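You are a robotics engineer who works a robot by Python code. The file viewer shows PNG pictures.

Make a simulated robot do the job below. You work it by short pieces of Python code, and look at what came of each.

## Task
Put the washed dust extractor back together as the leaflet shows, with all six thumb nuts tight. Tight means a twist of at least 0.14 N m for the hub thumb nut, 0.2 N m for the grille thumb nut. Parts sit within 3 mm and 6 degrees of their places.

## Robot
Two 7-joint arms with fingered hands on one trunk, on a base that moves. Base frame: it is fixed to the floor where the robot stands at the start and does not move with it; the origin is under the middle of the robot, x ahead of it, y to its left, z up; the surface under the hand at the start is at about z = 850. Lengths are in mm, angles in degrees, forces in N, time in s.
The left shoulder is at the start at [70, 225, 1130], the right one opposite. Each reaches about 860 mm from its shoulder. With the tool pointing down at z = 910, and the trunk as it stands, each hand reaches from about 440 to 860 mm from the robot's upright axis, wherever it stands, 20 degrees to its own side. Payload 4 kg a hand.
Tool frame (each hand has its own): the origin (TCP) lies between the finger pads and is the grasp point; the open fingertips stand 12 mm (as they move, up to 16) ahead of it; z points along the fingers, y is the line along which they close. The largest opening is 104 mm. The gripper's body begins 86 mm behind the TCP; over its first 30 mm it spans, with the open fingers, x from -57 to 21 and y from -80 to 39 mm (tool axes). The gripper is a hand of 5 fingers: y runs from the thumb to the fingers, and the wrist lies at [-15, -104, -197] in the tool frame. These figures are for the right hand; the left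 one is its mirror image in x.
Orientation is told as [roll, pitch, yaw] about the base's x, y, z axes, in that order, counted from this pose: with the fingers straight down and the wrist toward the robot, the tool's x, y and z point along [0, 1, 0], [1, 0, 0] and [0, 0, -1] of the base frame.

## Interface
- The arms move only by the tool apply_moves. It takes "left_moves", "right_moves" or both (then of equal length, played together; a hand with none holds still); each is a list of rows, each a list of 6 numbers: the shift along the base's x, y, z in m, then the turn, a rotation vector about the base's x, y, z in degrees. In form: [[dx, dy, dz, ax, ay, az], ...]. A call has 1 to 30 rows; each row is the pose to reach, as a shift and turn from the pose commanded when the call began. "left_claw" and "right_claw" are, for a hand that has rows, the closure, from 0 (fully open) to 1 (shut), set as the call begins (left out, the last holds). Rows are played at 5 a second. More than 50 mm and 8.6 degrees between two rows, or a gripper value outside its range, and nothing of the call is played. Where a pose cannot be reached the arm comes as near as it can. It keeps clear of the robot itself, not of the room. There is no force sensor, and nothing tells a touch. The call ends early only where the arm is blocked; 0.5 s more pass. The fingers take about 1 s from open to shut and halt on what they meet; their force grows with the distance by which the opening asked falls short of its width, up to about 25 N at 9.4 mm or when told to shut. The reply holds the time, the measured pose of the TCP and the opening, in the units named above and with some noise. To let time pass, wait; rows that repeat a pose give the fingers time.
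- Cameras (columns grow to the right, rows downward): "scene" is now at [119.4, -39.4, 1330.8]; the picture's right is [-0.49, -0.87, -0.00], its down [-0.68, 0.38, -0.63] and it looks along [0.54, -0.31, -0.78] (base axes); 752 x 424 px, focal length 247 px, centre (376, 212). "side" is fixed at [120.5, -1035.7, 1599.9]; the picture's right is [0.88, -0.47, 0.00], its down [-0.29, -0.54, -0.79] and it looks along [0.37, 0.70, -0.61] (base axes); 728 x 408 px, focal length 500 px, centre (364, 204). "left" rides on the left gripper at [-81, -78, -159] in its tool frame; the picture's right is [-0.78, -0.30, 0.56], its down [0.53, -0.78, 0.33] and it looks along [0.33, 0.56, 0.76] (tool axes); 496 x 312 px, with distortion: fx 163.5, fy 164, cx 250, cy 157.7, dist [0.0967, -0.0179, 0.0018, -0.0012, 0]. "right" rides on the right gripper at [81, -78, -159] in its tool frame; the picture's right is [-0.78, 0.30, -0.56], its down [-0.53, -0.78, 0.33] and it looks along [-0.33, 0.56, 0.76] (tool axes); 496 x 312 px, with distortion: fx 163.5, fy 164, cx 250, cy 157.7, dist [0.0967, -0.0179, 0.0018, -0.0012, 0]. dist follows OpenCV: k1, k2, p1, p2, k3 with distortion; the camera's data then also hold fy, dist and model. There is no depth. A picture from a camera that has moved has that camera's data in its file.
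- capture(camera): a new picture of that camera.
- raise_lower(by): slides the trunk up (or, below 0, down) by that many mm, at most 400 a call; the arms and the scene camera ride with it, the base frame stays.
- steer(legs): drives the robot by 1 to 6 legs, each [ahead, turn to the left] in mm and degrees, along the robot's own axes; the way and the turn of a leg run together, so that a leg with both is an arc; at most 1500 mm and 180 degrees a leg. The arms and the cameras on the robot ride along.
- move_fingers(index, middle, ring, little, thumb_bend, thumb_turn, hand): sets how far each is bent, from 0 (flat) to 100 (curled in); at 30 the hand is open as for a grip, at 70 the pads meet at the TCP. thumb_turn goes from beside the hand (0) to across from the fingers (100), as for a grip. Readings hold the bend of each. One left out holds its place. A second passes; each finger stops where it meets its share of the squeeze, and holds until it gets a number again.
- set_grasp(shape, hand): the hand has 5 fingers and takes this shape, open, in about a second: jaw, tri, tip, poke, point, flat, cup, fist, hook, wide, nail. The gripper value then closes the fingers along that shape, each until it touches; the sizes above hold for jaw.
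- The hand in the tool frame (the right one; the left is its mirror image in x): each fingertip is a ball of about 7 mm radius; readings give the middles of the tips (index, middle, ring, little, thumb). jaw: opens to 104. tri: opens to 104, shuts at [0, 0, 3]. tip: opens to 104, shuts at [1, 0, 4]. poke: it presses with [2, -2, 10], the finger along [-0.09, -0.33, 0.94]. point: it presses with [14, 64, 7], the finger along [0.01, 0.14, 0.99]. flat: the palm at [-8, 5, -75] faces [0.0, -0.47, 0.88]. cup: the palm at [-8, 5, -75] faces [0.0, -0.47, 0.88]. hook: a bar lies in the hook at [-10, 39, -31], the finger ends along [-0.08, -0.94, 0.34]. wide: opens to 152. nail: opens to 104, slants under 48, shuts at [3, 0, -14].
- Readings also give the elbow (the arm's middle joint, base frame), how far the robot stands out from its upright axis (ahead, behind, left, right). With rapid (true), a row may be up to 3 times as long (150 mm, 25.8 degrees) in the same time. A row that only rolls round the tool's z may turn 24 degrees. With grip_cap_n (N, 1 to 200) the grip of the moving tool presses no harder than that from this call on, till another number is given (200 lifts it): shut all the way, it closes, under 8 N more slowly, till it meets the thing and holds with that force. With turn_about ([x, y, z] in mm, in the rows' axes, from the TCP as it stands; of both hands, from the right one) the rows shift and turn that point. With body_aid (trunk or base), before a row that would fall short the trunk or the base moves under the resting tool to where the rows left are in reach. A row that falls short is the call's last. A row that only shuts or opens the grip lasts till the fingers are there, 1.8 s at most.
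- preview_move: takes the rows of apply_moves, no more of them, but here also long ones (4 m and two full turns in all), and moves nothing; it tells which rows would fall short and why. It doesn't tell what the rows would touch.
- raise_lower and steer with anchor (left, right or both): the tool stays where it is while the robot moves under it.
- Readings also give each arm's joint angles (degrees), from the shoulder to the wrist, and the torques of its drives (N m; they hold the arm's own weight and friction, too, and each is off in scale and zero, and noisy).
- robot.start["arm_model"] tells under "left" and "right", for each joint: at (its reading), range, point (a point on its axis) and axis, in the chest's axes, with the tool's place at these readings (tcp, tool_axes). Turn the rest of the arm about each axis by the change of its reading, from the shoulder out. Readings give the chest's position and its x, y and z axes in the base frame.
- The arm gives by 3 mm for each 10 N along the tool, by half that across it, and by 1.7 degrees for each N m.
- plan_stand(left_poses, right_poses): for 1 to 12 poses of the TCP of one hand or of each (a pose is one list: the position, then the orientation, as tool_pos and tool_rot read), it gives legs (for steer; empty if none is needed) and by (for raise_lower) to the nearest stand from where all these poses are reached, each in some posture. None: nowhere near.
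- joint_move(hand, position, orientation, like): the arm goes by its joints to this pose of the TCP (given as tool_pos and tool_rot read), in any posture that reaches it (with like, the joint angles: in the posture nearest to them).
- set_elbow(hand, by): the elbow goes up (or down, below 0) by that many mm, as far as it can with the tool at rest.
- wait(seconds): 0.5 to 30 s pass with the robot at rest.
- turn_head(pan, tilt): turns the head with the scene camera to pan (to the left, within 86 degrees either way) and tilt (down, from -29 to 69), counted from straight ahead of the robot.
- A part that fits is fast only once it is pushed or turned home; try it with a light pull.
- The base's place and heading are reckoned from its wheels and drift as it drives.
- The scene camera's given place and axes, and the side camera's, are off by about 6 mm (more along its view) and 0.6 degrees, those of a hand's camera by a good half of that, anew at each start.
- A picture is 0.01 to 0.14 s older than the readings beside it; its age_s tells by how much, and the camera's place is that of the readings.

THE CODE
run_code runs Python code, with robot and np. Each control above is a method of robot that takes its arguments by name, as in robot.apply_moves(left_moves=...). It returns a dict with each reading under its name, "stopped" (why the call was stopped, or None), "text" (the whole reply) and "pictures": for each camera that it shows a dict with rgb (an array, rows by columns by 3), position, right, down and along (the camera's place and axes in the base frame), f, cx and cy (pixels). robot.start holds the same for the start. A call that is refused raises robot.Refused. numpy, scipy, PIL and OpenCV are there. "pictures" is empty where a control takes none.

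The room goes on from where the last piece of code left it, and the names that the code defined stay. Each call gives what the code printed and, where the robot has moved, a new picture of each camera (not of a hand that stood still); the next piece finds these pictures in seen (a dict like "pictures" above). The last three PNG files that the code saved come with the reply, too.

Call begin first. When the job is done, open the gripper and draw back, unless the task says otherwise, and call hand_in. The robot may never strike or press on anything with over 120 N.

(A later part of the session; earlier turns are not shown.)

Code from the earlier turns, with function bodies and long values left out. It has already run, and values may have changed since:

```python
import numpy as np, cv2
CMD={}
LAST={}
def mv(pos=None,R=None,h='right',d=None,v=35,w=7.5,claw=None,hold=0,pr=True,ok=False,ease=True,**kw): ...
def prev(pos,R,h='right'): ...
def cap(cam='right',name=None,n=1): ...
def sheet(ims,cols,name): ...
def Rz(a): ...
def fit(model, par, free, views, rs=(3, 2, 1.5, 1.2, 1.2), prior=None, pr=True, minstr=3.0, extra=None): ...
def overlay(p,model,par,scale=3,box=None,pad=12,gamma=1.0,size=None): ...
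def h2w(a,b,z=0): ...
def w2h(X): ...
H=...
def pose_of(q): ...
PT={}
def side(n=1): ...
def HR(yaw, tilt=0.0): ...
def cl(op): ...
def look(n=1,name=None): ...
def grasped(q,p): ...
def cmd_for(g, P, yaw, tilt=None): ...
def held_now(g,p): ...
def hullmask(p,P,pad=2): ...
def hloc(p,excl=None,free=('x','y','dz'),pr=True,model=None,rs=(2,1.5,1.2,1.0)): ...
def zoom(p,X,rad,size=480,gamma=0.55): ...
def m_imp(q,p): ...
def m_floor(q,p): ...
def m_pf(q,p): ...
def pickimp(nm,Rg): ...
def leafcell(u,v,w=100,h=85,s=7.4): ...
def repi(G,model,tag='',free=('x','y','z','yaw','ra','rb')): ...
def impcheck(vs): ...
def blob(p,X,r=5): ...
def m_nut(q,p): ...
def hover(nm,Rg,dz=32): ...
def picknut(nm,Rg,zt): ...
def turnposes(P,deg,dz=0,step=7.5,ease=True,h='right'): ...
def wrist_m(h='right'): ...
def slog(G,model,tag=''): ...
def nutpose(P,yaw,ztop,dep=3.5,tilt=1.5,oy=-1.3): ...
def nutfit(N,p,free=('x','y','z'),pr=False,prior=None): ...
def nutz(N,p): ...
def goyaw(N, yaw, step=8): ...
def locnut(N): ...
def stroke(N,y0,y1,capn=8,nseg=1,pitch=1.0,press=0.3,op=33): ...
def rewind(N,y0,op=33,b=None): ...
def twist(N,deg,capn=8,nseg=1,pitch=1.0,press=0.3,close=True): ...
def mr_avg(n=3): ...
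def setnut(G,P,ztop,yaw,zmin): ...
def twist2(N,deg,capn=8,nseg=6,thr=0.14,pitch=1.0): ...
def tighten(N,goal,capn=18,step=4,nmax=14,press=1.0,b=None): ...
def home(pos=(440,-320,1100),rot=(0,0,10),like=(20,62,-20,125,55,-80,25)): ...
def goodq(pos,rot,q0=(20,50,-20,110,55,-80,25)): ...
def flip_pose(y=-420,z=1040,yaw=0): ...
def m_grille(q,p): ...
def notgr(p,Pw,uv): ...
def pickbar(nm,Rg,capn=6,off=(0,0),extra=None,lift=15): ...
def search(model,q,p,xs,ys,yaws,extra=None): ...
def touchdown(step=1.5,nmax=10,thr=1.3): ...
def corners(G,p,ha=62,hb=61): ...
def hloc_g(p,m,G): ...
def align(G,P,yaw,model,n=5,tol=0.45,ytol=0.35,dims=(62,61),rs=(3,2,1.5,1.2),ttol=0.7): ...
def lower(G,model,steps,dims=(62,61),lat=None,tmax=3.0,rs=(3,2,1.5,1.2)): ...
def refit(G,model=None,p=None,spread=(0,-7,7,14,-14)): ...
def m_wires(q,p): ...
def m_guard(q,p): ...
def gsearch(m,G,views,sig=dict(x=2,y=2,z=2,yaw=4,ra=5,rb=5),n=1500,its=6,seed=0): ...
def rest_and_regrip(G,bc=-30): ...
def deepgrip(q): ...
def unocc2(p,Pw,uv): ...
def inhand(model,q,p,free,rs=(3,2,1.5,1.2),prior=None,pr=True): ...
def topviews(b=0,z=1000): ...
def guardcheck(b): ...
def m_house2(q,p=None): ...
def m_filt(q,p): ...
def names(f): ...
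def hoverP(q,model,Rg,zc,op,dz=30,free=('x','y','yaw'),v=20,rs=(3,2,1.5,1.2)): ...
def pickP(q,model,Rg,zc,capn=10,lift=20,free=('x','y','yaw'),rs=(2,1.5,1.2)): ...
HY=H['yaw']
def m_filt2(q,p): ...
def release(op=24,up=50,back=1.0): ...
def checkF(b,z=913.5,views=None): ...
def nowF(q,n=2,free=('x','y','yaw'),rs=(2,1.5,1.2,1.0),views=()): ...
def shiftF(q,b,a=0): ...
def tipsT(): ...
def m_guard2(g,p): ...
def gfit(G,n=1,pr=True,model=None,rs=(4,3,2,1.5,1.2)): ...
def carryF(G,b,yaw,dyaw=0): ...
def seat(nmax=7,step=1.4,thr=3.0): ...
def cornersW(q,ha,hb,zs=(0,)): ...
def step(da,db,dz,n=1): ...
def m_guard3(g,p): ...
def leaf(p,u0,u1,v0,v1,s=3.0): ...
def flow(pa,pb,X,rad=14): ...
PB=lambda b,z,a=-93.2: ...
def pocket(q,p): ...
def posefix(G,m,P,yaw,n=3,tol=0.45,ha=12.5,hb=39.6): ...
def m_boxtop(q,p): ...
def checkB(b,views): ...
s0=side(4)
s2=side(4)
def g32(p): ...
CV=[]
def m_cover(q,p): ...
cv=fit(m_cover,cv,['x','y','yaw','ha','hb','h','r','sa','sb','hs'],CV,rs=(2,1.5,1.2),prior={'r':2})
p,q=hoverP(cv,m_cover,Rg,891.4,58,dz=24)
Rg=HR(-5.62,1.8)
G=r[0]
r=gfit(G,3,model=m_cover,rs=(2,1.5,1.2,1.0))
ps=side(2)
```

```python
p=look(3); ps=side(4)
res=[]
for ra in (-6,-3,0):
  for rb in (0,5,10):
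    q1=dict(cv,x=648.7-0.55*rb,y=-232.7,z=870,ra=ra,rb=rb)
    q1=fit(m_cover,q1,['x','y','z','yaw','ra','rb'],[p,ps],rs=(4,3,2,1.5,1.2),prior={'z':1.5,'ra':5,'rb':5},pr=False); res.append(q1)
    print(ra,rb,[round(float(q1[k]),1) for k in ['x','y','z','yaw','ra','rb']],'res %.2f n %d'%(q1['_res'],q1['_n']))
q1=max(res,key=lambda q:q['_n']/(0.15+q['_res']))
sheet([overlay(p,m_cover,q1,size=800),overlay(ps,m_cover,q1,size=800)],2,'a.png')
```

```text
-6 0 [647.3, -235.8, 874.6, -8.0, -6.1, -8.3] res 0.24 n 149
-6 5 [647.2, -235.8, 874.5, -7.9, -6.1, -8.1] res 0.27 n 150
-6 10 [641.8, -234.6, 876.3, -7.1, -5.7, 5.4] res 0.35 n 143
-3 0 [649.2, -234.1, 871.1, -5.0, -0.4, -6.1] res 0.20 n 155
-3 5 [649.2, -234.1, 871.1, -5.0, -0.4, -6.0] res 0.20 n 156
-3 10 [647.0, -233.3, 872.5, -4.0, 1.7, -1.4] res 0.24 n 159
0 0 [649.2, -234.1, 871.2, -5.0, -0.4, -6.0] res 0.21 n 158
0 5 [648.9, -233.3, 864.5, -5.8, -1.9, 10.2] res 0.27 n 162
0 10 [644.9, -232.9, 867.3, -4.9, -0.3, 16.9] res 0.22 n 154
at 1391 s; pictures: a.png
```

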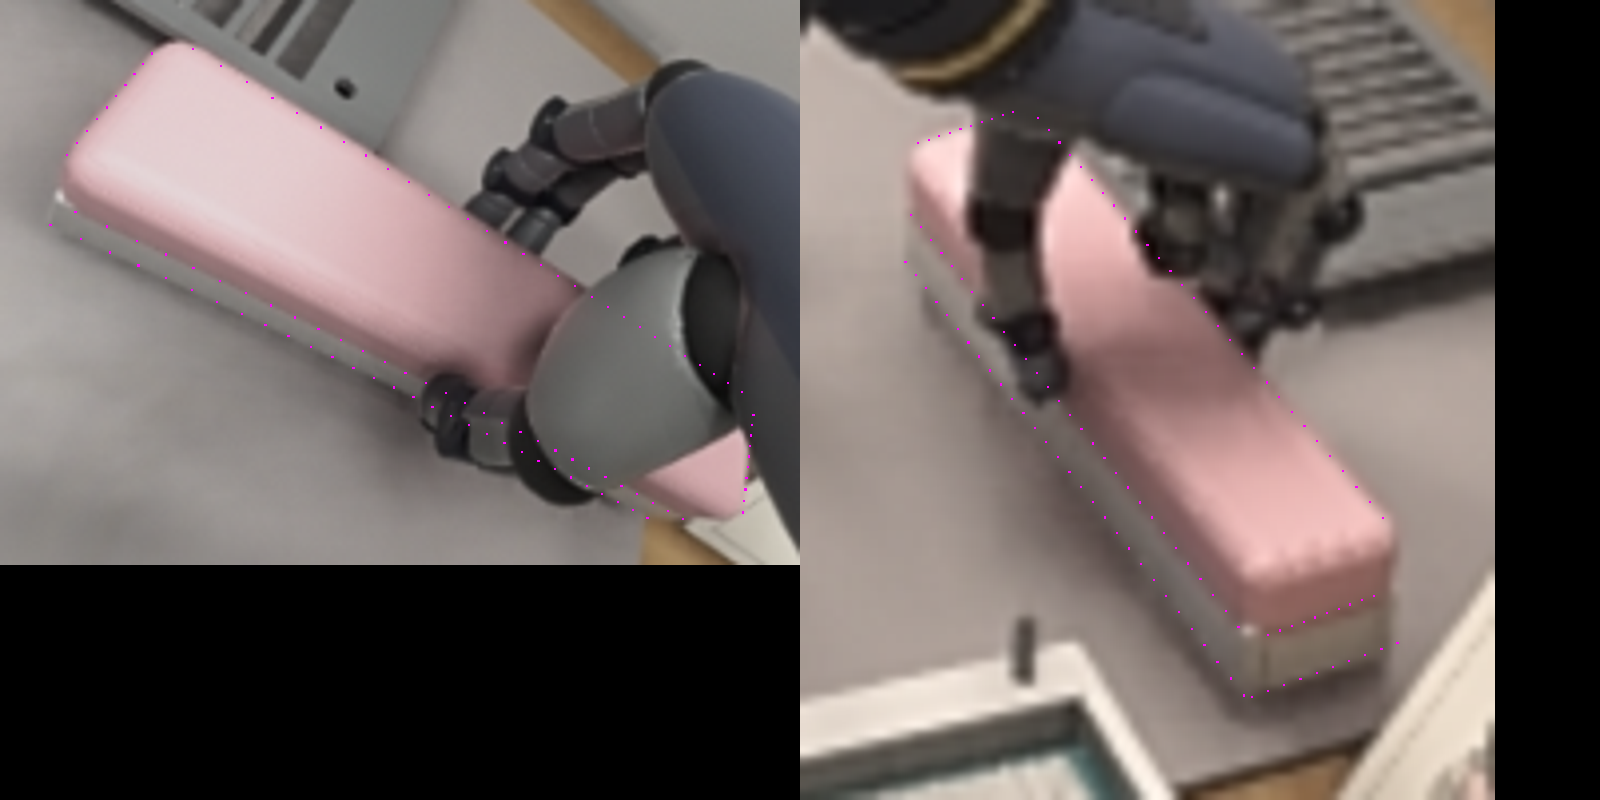

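```python
def m_cover(q,p):
    R,t=pose_of(q); c=R.T@(np.array(p['position'])-t); segs=[]; Z=np.array([0,0,1.])
    r=q['r']; h=q['h']
    for m_,u,W,L,n in (((1,0,0),(0,1,0),q['ha'],q['hb'],40),((-1,0,0),(0,1,0),q['ha'],q['hb'],40),((0,1,0),(1,0,0),q['hb'],q['ha'],14),((0,-1,0),(1,0,0),q['hb'],q['ha'],14)):
        m_=np.array(m_,float); u=np.array(u,float); W0=22 if abs(m_[0]) else 109.5
        lam=np.linspace(-1,1,n)[:,None]; T=np.tile(u,(n,1))
        if c@m_<W0+3:
            zc=h-r; vm=c@m_-(W-r); vz=c[2]-zc; D=np.hypot(vm,vz); phi=np.arctan2(vz,vm)-np.arccos(r/D)
            segs.append((m_*(W-r+r*np.cos(phi))+Z*(zc+r*np.sin(phi))+u*lam*(L-r-1),T))
        else:
            segs.append((m_*W+Z*q['hs']+u*lam*(L-r-1),T))
            if c@m_>W0+22 and q.get('skirt',True): segs.append((m_*(W+q['ds'])+u*lam*(L-1.5),T))
    return R,t,segs,[]
cv=dict(x=648.7,y=-232.4,z=858.3,yaw=-5.65,ra=0,rb=0,ha=22,hb=109.4,h=41,r=5.5,hs=19,ds=0.3)
cv=fit(m_cover,cv,['x','y','yaw','ha','hb','h','hs','ds'],CV+[s0,s2],rs=(2,1.5,1.2))
cv=fit(m_cover,cv,['x','y','yaw','ha','hb','h','r','hs','ds'],CV+[s0,s2],rs=(1.5,1.2),prior={'r':1})
ims=[overlay(v,m_cover,cv,size=600) for v in (CV[1],CV[2],s0)]
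for ra,rb in ((0,0),(0,-5),(0,4),(-2,0),(2,0)):
    q1=dict(cv,x=648.7-0.55*rb,y=-232.7,z=870,ra=ra,rb=rb)
    q1=fit(m_cover,q1,['x','y','z','yaw','ra','rb'],[p,ps],rs=(3,2,1.5,1.2),prior={'z':0.7,'ra':3,'rb':3},pr=False); res.append(q1)
    print(ra,rb,[round(float(q1[k]),1) for k in ['x','y','z','yaw','ra','rb']],'res %.2f n %d'%(q1['_res'],q1['_n']))
q1=res[-5]
ims+=[overlay(p,m_cover,q1,size=600),overlay(ps,m_cover,q1,size=600)]
sheet(ims,3,'a.png')
```

```text
x=648.78(0.06) y=-231.31(0.11) yaw=-5.71(0.03) ha=21.68(0.06) hb=108.43(0.11) h=41.40(0.18) hs=19.93(0.21) ds=1.13(0.08) n 795 res 0.20
x=648.74(0.08) y=-231.56(0.11) yaw=-5.69(0.03) ha=21.68(0.07) hb=108.64(0.12) h=41.53(0.46) r=5.60(0.84) hs=20.58(0.19) ds=1.07(0.08) n 794 res 0.19
0 0 [649.5, -233.1, 870.3, -4.8, -0.1, -5.5] res 0.21 n 218
0 -5 [649.5, -233.1, 870.3, -4.9, -0.1, -5.5] res 0.20 n 219
0 4 [649.5, -233.1, 870.2, -4.8, -0.1, -5.4] res 0.20 n 217
-2 0 [649.5, -233.1, 870.2, -4.8, -0.1, -5.5] res 0.20 n 215
2 0 [648.0, -232.6, 867.6, -5.3, -0.1, 9.0] res 0.30 n 205
at 1391 s; pictures: a.png
```

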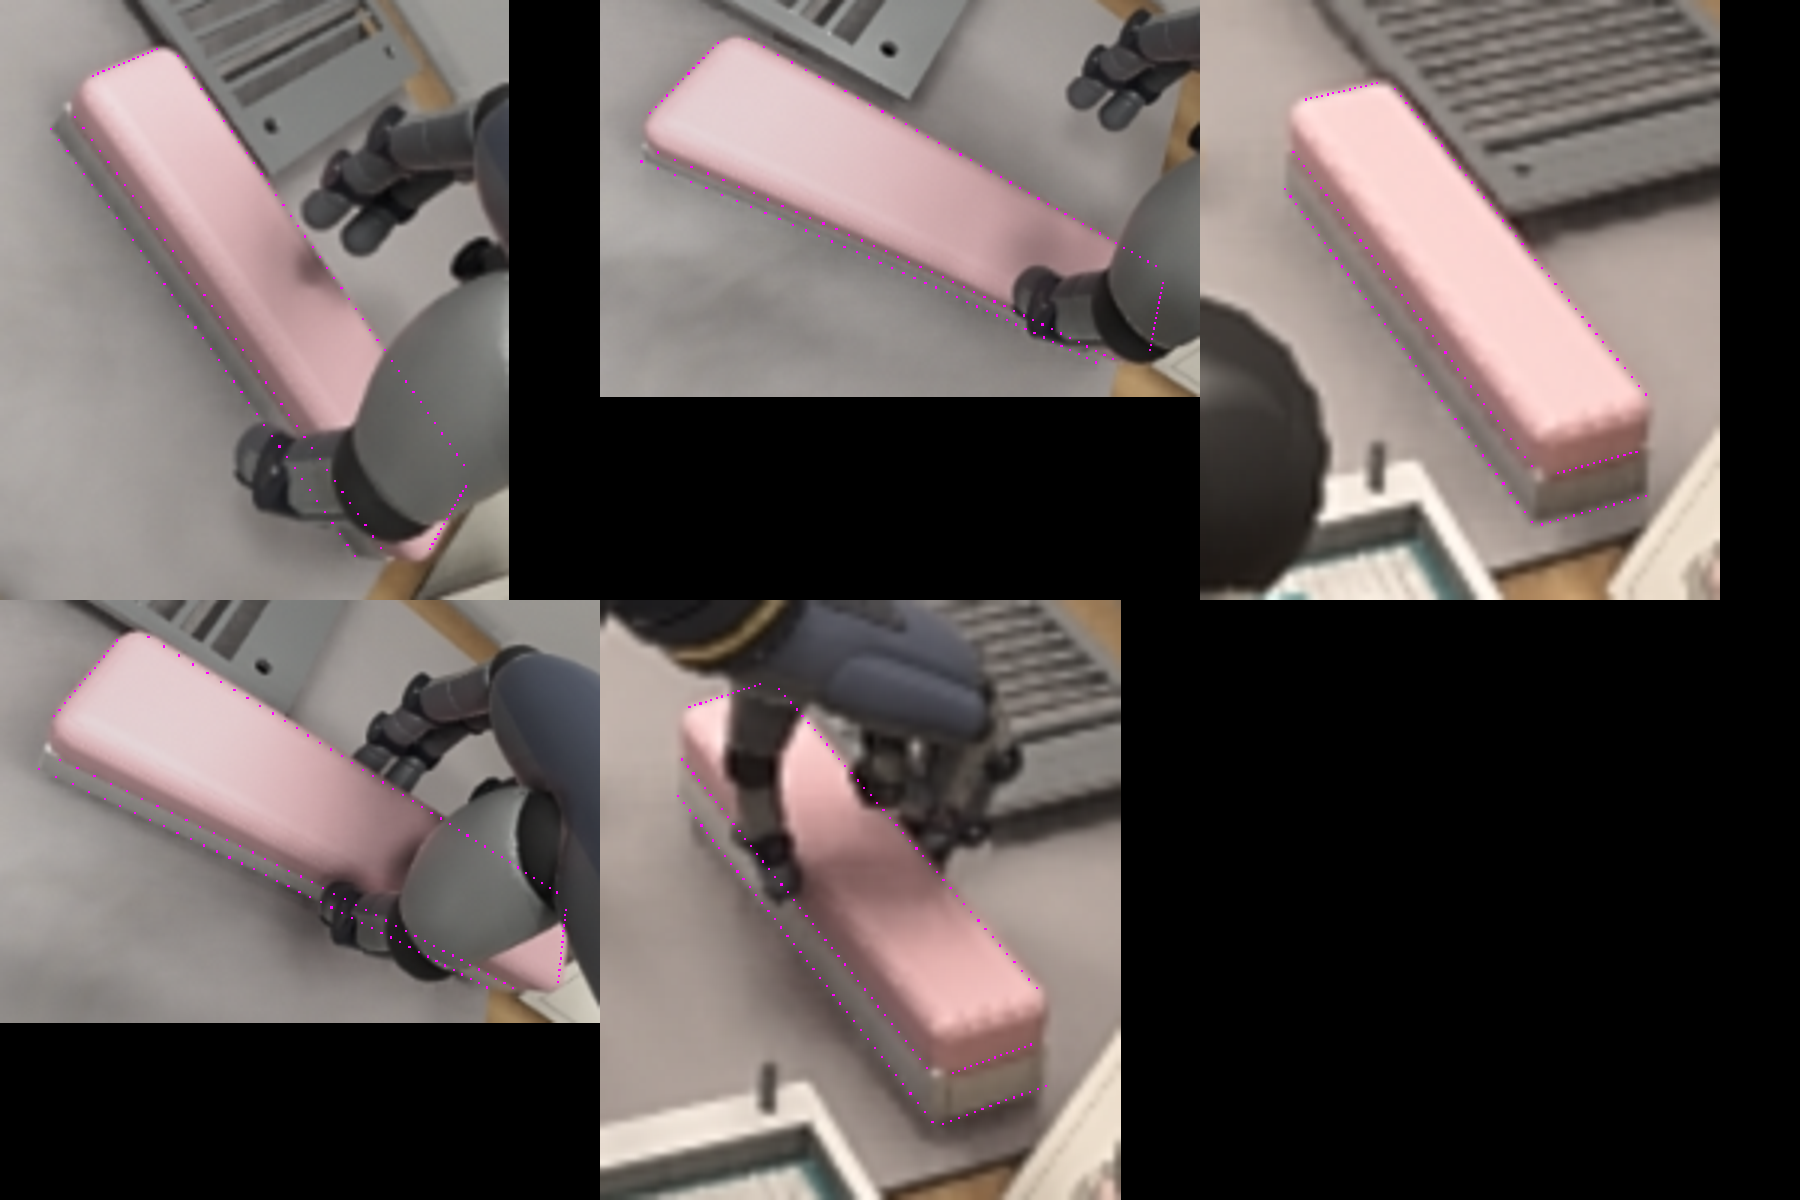

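```python
GC=dict(grasped(q1,p),fixz=True); pC0=p
mv(d=(0,0,115),v=15)
c=cmd_for(dict(GC,rb=-2.5),h2w(-97,0,985),HY)
mv((520,-300,1022),c[1],v=20)
mv((400,-430,1022),c[1],v=20)
mv(c[0],c[1],v=15)
def coverpose(G,n=3,sig=None,sideview=True):
    p=look(n); X,e=held_now(G,p)
    q=dict(cv,x=X[0],y=X[1],z=X[2],yaw=e[0],rb=e[1],ra=e[2])
    ps=side(n); V=[p,ps] if sideview else [p]
    q1=fit(m_cover,q,['x','y','z','yaw','ra','rb'],V,rs=(2.5,2,1.5,1.2),prior={'z':0.7,'ra':2,'rb':1.5},pr=False)
    print('pred',np.round(w2h(X),1),np.round(e-[HY,0,0],1),' fit',np.round(w2h((q1['x'],q1['y'],q1['z'])),1),np.round([q1['yaw']-HY,q1['rb'],q1['ra']],1),'res %.2f n %d'%(q1['_res'],q1['_n']))
    return q1,p,ps
q1,p,ps=coverpose(GC)
sheet([overlay(p,m_cover,q1,size=700),overlay(ps,m_cover,q1,size=700)],2,'a.png')
```

```text
r pos [ 648.5 -232.6 1023.1] rot [0.1, -1.6, -5.6] dev [-0.9 -0.1  1.7] [0.1 0.2 0. ] open 39.5 q [74, 45, -73, 93, 48, -73, 55] 
 r pos [ 519.1 -299.6 1021.1] rot [0.2, 1.0, -10.0] dev [-0.9  0.4 -0.9] [0.1 0.  0. ] open 39.5 q [68, 68, -70, 120, 51, -76, 63] 
 r pos [ 400.5 -431.9 1021.5] rot [0.1, 1.0, -10.0] dev [ 0.5 -1.9 -0.5] [0. 0. 0.] open 39.5 q [63, 104, -72, 130, 63, -52, 48] 
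 r pos [ 355.9 -495.8 1020.6] rot [0.1, 1.0, -10.0] dev [ 0.4 -1.1 -0.2] [0. 0. 0.] open 39.5 q [63, 116, -78, 126, 73, -40, 32] 
pred [-96.9  -0.1 984.8] [-0.1 -3.   0. ]  fit [-97.4  -0.4 985.6] [-0.4 -1.6 -1. ] res 0.20 n 185
at 1401 s; pictures: scene, right, side, a.png
```

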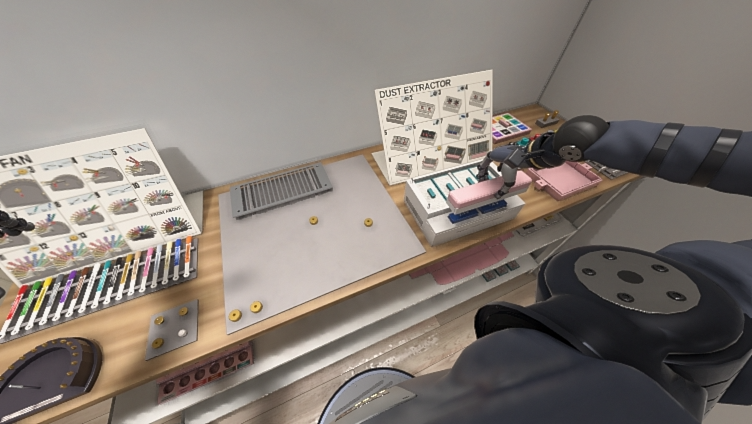

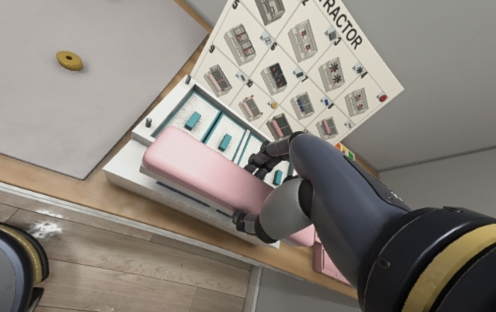

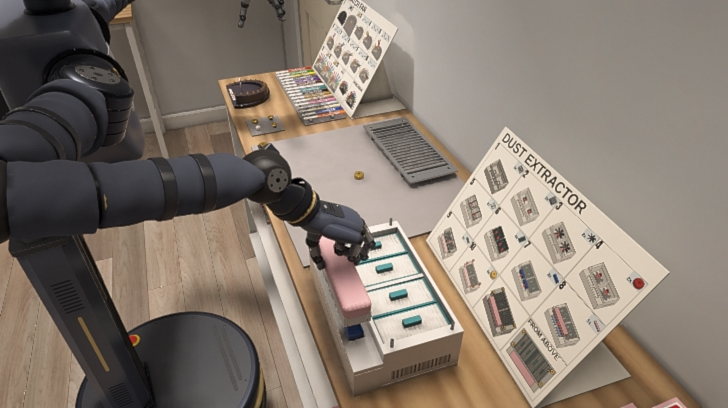

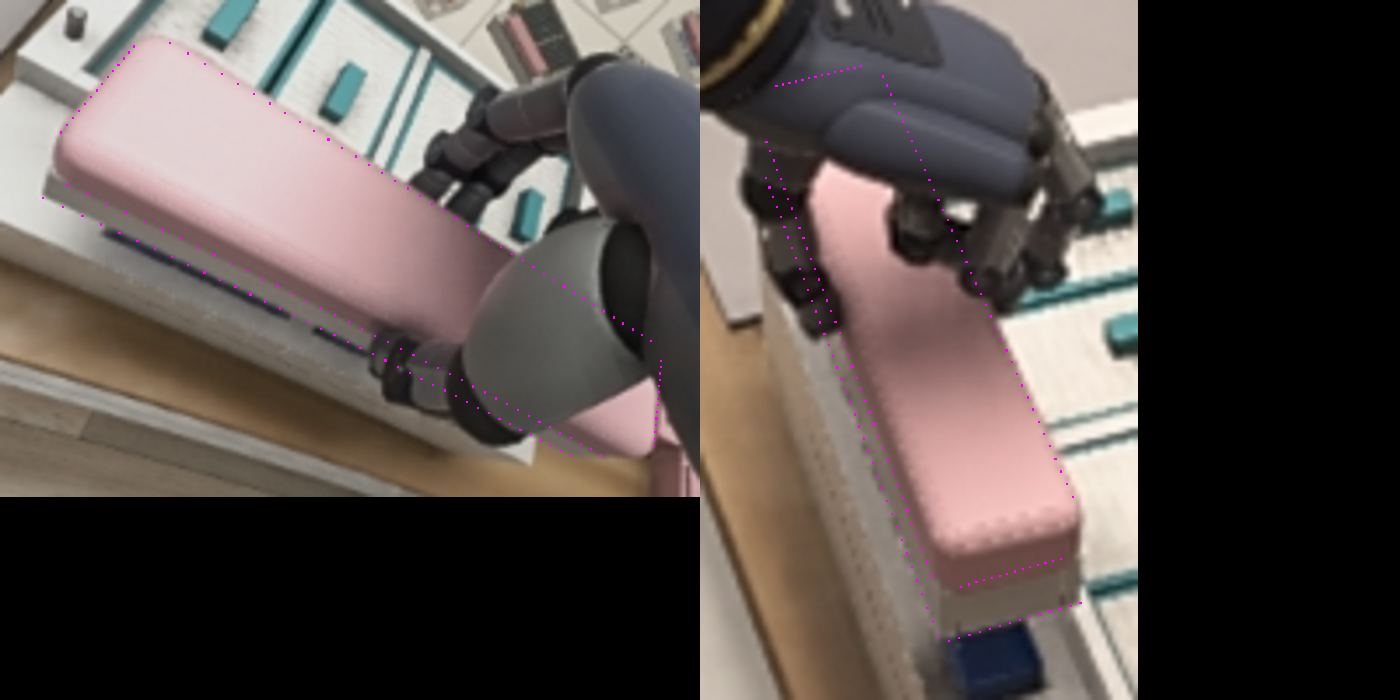

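```python
mv(d=(0,0,-35),v=12,pr=False); mv(d=(0,0,-11),v=6)
def hlocC(p,G):
    v=dict(p); 
    X,e=held_now(G,p); q=dict(cv,x=X[0],y=X[1],z=X[2],yaw=e[0],rb=e[1],ra=e[2]); R,t=pose_of(q)
    pts=np.array([t+R@np.array([sa*24,sb*111,z]) for sa in (1,-1) for sb in (1,-1) for z in (0,42)])
    return hloc(p,excl=pts)
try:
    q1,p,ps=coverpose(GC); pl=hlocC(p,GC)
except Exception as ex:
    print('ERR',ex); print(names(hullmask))
sheet([overlay(p,m_cover,q1,size=700),overlay(ps,m_cover,q1,size=700),overlay(p,m_house2,H,size=700),overlay(ps,m_house2,H,size=700)],2,'a.png')
```

```text
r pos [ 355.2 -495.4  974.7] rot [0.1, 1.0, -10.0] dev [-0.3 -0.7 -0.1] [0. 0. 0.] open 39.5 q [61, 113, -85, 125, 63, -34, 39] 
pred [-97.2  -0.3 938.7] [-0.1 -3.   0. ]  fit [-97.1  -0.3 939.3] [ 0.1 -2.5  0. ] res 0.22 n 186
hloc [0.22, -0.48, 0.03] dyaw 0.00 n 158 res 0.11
at 1403 s; pictures: scene, right, side, a.png
```

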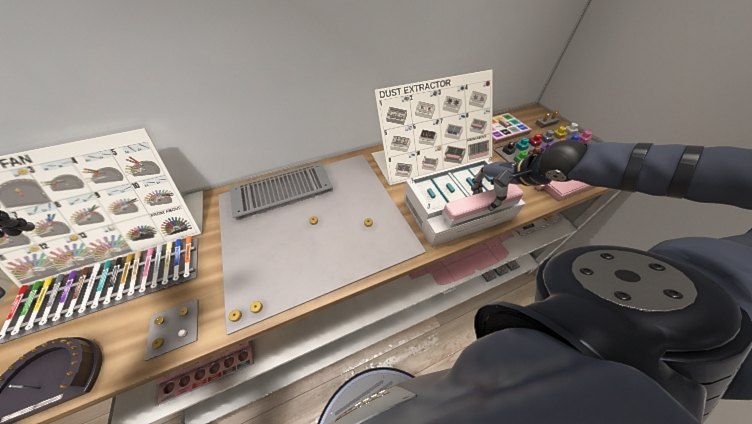

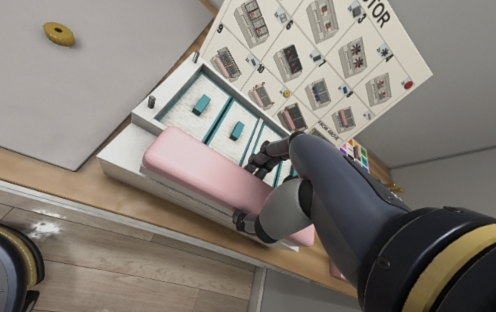

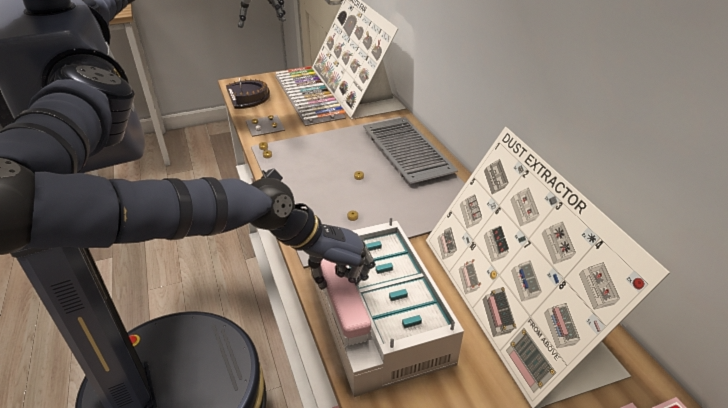

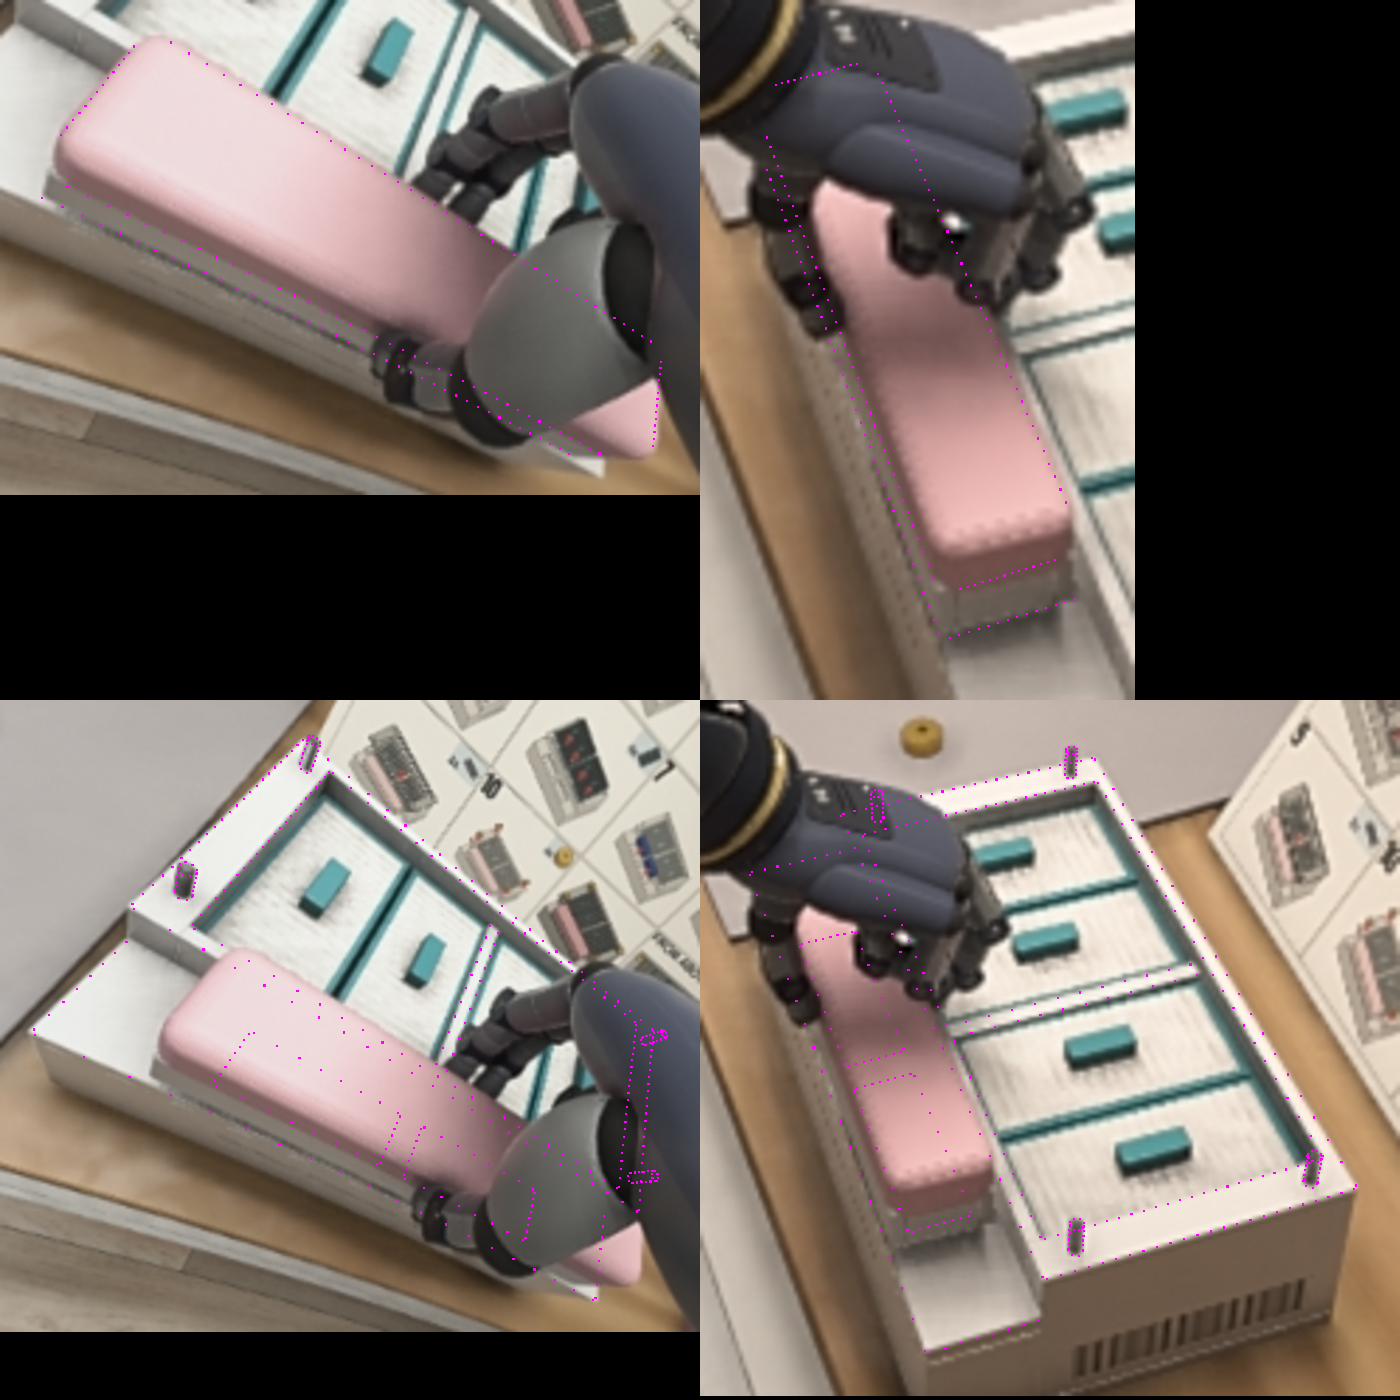

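```python
def stepC(da,db,dz,n=1):
    mv(d=Rz(HY)@np.array([da,db,dz]),v=3,pr=False)
    p=look(n); raw=np.array(LAST['right_tool_pos'])-CMD['right'][0]
    v=dict(p); X,e=held_now(GC,p); q=dict(cv,x=X[0],y=X[1],z=X[2],yaw=e[0],rb=e[1],ra=e[2]); R,t=pose_of(q)
    pts=np.array([t+R@np.array([sa*24,sb*111,z]) for sa in (1,-1) for sb in (1,-1) for z in (0,42)])
    pl=hloc(p,excl=pts,pr=False); dev=Rz(-HY)@(pl['TP']-CMD['right'][0]); X,e=held_now(GC,pl)
    print('cover',np.round(w2h(X),1),'dev',np.round(dev,1),'raw',np.round(raw,1),'op',LAST['right_opening'])
    return pl,dev
pl,dev=stepC(3.4,0.5,0)
for dz in (4,2.5,2.5,3,3,2,1.5,1.5,1.5,1.5):
    pl,dev=stepC(0,0,-dz)
    if dev[2]>1.6: break
q1,p,ps=coverpose(GC)
sheet([overlay(p,m_cover,q1,size=700),overlay(ps,m_cover,q1,size=700)],2,'a.png')
```

```text
cover [-94.4   0.3 939. ] dev [-0.7 -0.6  0.2] raw [-0.2 -0.6  1.4] op 39.5
cover [-94.    0.3 934.7] dev [-0.3 -0.6 -0.1] raw [-0.7 -1.7 -0.2] op 39.3
cover [-94.5   0.5 932.4] dev [-0.8 -0.3  0.1] raw [ 0.1 -0.7  0.9] op 38.8
cover [-94.3   0.4 930. ] dev [-0.6 -0.4  0.2] raw [-1.2 -0.1 -0.3] op 38.8
cover [-94.1   0.2 926.7] dev [-0.4 -0.6 -0.1] raw [ 0.7 -0.4 -0.1] op 38.8
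cover [-94.5  -0.7 923.4] dev [-0.8 -1.5 -0.4] raw [-0.5 -1.8 -0.3] op 38.8
cover [-94.4  -0.7 922.9] dev [-0.8 -1.4  1.1] raw [-0.6 -1.7  1.3] op 38.7
cover [-93.8  -0.4 922.3] dev [-0.3 -1.2  2. ] raw [ 0.3 -1.3  1.7] op 38.8
pred [-93.2  -0.2 921.9] [ 0.  -3.3 -0. ]  fit [-93.8  -0.9 922.9] [-0.4 -0.5 -1.5] res 0.34 n 182
at 1408 s; pictures: scene, right, side, a.png
```

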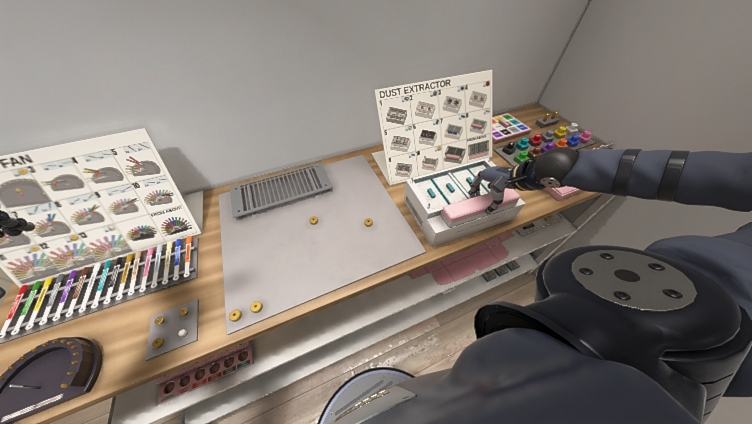

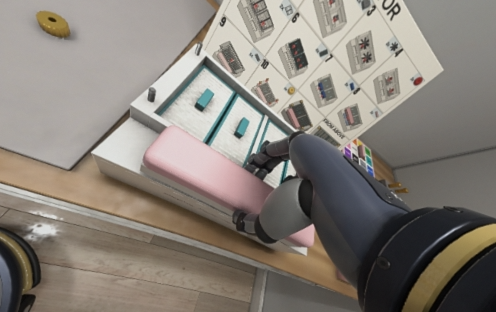

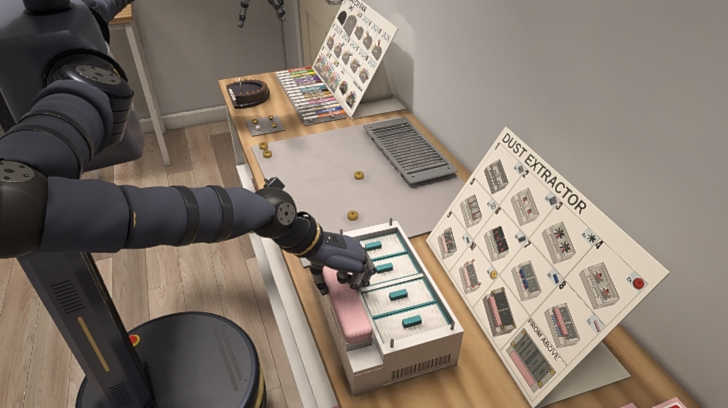

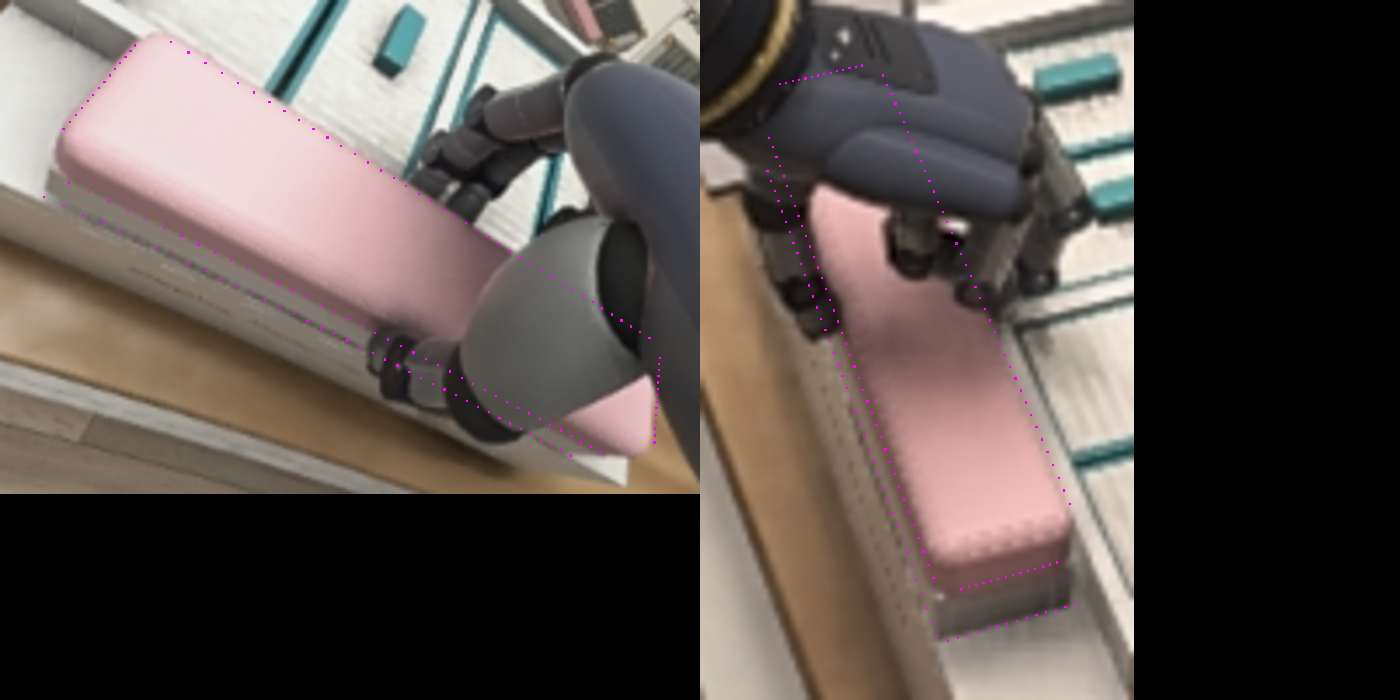

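```python
mv(d=Rz(HY)@np.array([0.3,0.6,1.6]),v=3,pr=False)
mv(d=(0,0,0),claw=1,grip_cap_n=2,hold=3)
mv(d=(0,0,0),claw=cl(52),hold=4)
mv(d=(0,0,10),v=4,pr=False); mv(d=(0,0,30),v=15)
def checkC(views,z=919.6):
    P=h2w(-93.5,0,z); q=dict(cv,x=P[0],y=P[1],z=z,yaw=HY,ra=0,rb=0)
    q=fit(m_cover,q,['x','y','z','yaw','ra','rb'],views,rs=(3,2,1.5,1.2),prior={'z':2,'ra':2,'rb':1})
    print(np.round(w2h((q['x'],q['y'],q['z'])),2),'yaw %.2f'%(q['yaw']-HY)); return q
CPTS=np.array([h2w(-93.5+sa*24,sb*111,z) for sa in (1,-1) for sb in (1,-1) for z in (919,962)])
pa=hloc(look(3),excl=CPTS)
mv(h2w(-50,20,1020),HR(30)); pc=hloc(look(3),excl=CPTS); ps=side(4)
qc=checkC([pa,pc,ps])
sheet([overlay(v,m_cover,qc,size=600) for v in (pa,pc,ps)],3,'a.png')
```

```text
r pos [ 360.4 -495.5  958.9] rot [0.2, 0.9, -10.1] dev [ 1.1 -1.3  1. ] [ 0.1 -0.1 -0.1] open 40.7 q [61, 111, -88, 124, 58, -32, 42] 
 r pos [ 358.8 -495.2  957.4] rot [0.2, 0.9, -10.0] dev [-0.5 -1.  -0.5] [ 0.1 -0.1  0. ] open 52.7 q [61, 111, -88, 123, 59, -33, 42] 
 r pos [ 359.1 -493.4  996.8] rot [0.2, 0.9, -10.0] dev [-0.2  0.8 -1.1] [ 0.1 -0.1  0. ] open 52.5 q [62, 114, -81, 125, 68, -38, 35] 
hloc [-0.18, -0.49, -0.67] dyaw 0.00 n 163 res 0.10
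 r pos [ 403.9 -482.2 1020.5] rot [0.1, 0.3, 30.2] dev [0.2 0.4 0.5] [-0.1  0.3  0.2] open 52.5 q [66, 104, -76, 108, 114, -47, -36] 
hloc [-0.24, -0.14, -0.52] dyaw 0.00 n 199 res 0.11
x=355.05(0.10) y=-495.73(0.12) z=924.88(0.24) yaw=-9.46(0.05) ra=-0.80(0.12) rb=2.57(0.21) n 360 res 0.29
[-96.   -0.6 924.9] yaw -0.39
at 1416 s; pictures: scene, right, side, a.png
```

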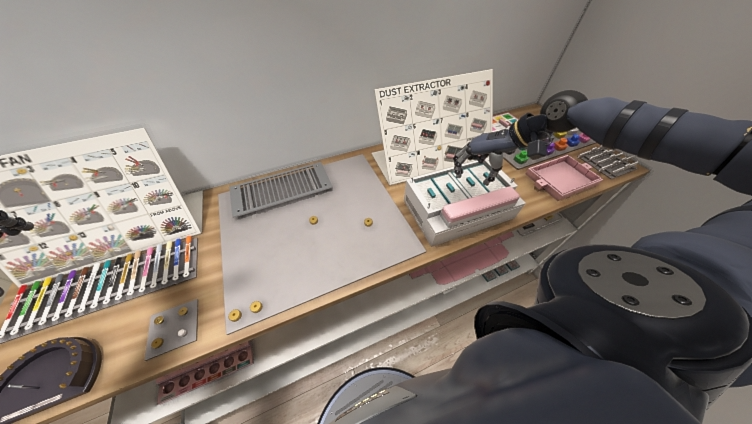

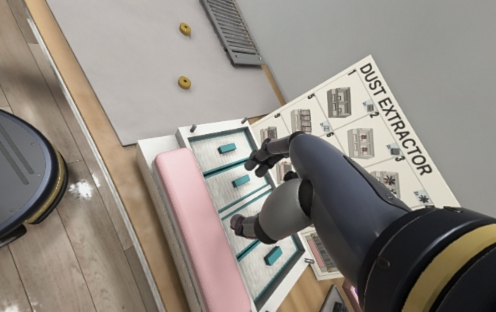

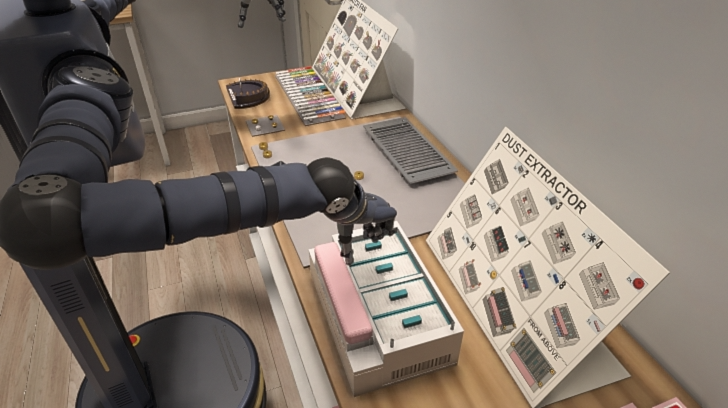

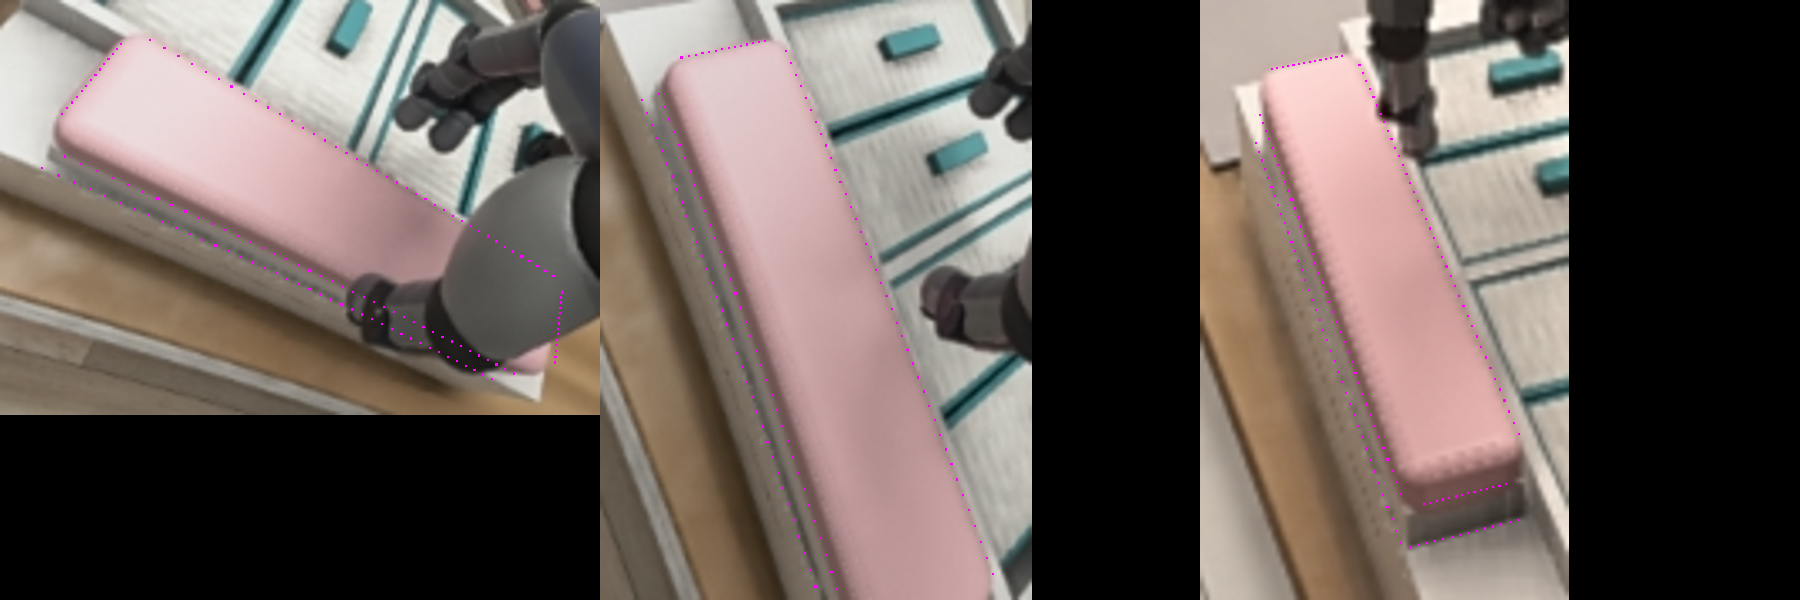

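```python
for z in (919.6,922,925):
    P=h2w(-93.5,0,z); q=dict(cv,x=P[0],y=P[1],z=z,yaw=HY,ra=0,rb=0,skirt=False)
    q=fit(m_cover,q,['x','y','z','yaw','ra'],[pa,pc,ps],rs=(2,1.5,1.2))
    print(np.round(w2h((q['x'],q['y'],q['z'])),2),'yaw %.2f'%(q['yaw']-HY))
    if z==919.6: qc=q
qs=dict(qc,skirt=True)
pS=cap('scene',n=4)
sheet([overlay(v,m_cover,qs,size=600) for v in (pa,pc,ps)]+[zoom(pa,h2w(-105,100,925),28,size=600,gamma=0.8),zoom(pc,h2w(-105,100,925),28,size=600,gamma=0.8),zoom(ps,h2w(-95,-110,925),40,size=600,gamma=0.8)],3,'a.png')
```

```text
x=356.60(0.10) y=-495.31(0.13) z=922.90(0.28) yaw=-9.52(0.06) ra=0.19(0.15) n 254 res 0.14
[-94.5   0.  922.9] yaw -0.45
x=356.18(0.10) y=-495.79(0.13) z=924.45(0.32) yaw=-9.71(0.06) ra=-0.72(0.17) n 249 res 0.17
[-94.9  -0.5 924.5] yaw -0.65
x=357.68(0.14) y=-495.46(0.13) z=922.90(0.31) yaw=-8.58(0.08) ra=0.19(0.17) n 232 res 0.35
[-93.4   0.1 922.9] yaw 0.49
at 1416 s; pictures: a.png
```

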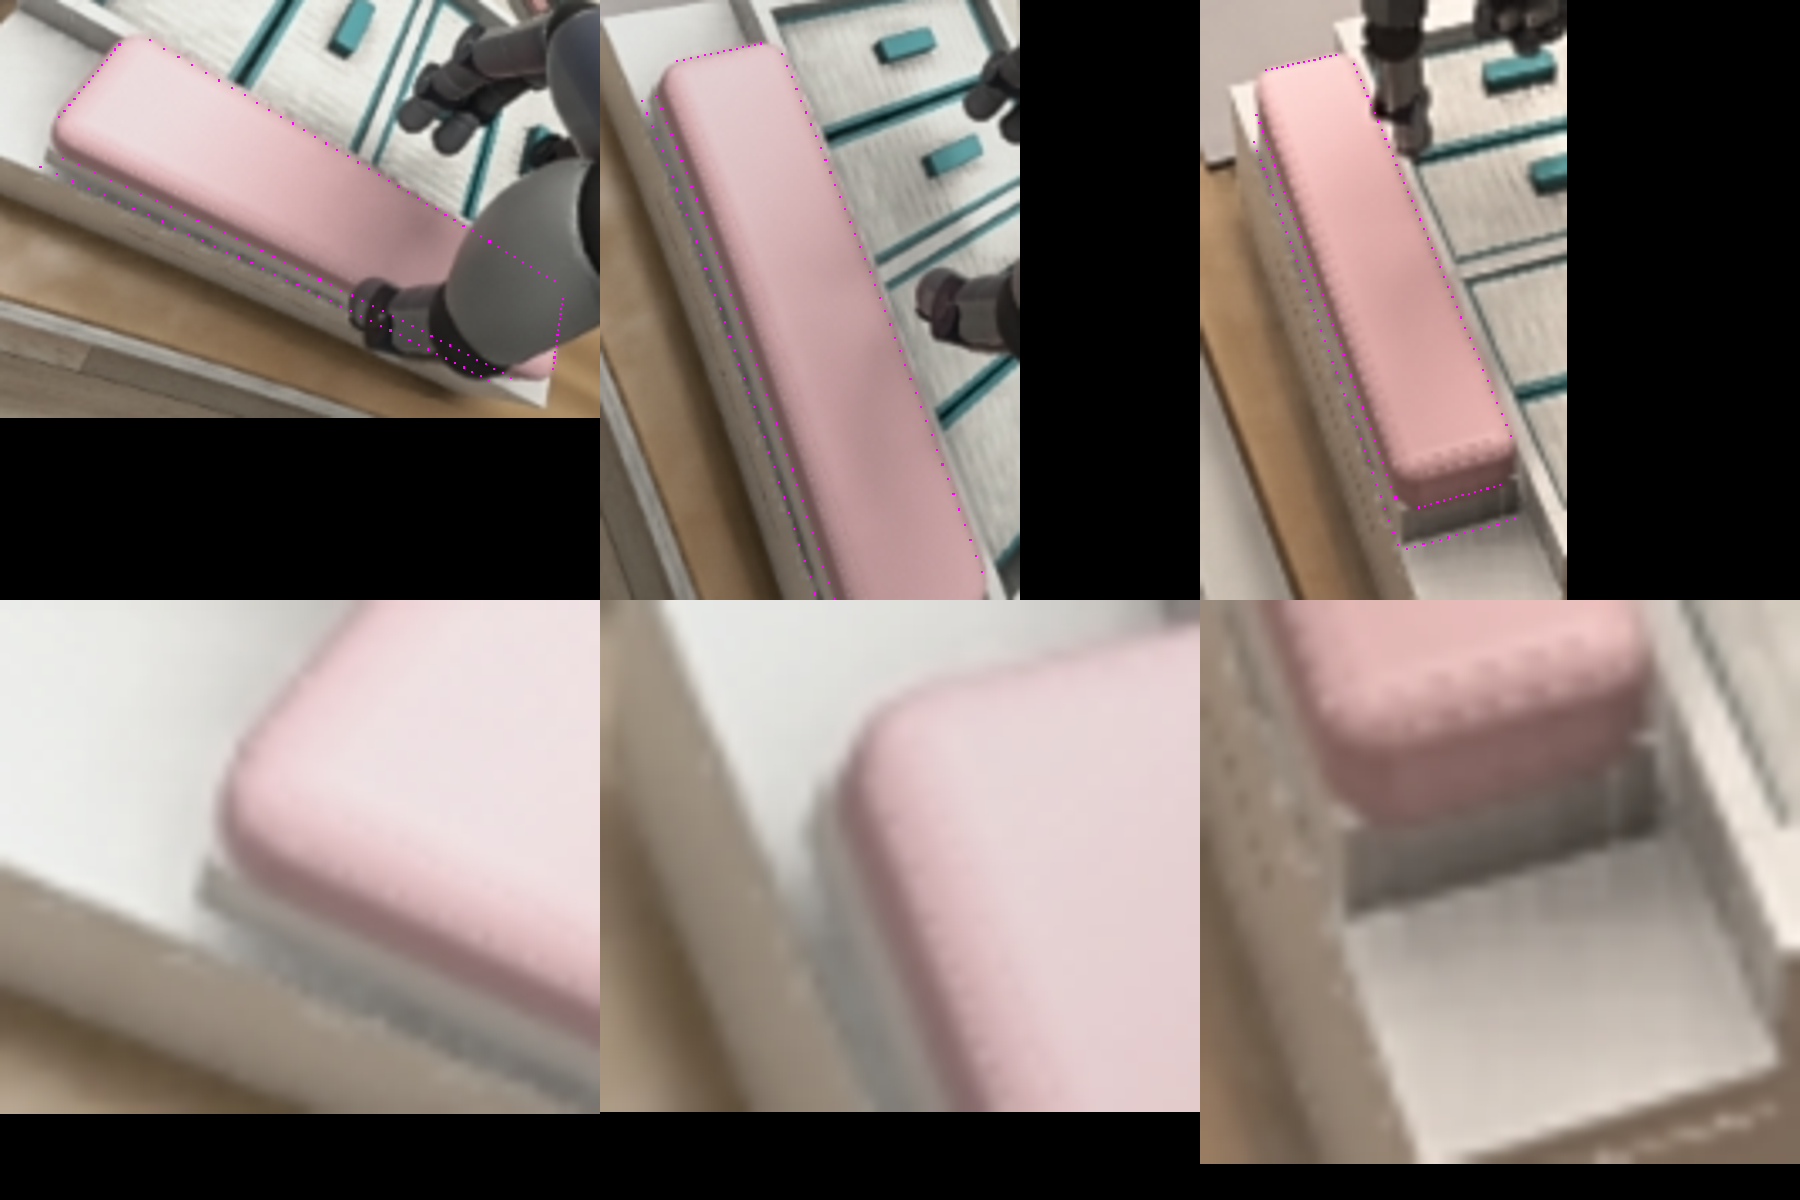

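```python
mv(d=(0,0,0),claw=1,grip_cap_n=10,hold=3); print(LAST['right_fingertips'])
def probe(P,R,z0,fmax=2.5,step=1.5,nmax=14,up=25,zt=None):
    mv((P[0],P[1],max(z0+up,CMD['right'][0][2]) if zt is None else zt),R,pr=False); mv((P[0],P[1],z0),R,v=10,pr=False)
    L=[]
    for k in range(nmax):
        mv(d=(0,0,-step),v=3,pr=False); p=look(1); c=CMD['right'][0][2]; raw=LAST['right_tool_pos'][2]
        L.append((c,raw,p['TP'][2]))
        if min(raw,p['TP'][2]+0.7)-c>fmax: break
    L=np.array(L); print(np.round(L.T,1))
    mv((P[0],P[1],z0),R,v=6,pr=False); mv((P[0],P[1],z0+up),R,v=15,pr=False)
    return L
Rq=HR(HY+40,0)
L1=probe(h2w(-94,0,0),Rq,980,fmax=6.5)
```

```text
r pos [ 403.8 -482.2 1020.5] rot [0.1, 0.2, 30.1] dev [0.1 0.4 0.5] [-0.   0.2  0.1] open 0.3 q [66, 104, -76, 108, 114, -47, -36] 
[[9.2, 2.1, 4.1], [-10.2, 0.8, 2.9], [-24.4, -7.0, -60.8], [-35.9, -6.6, -67.0], [-0.2, -5.6, 2.5]]
[[978.5 977.  975.5 974.  972.5 971.  969.5 968. ]
 [978.5 977.6 977.5 977.5 977.7 977.7 977.7 977.7]
 [978.7 977.3 976.8 976.3 975.9 975.4 974.9 974.7]]
at 1427 s; pictures: scene, right, side
```

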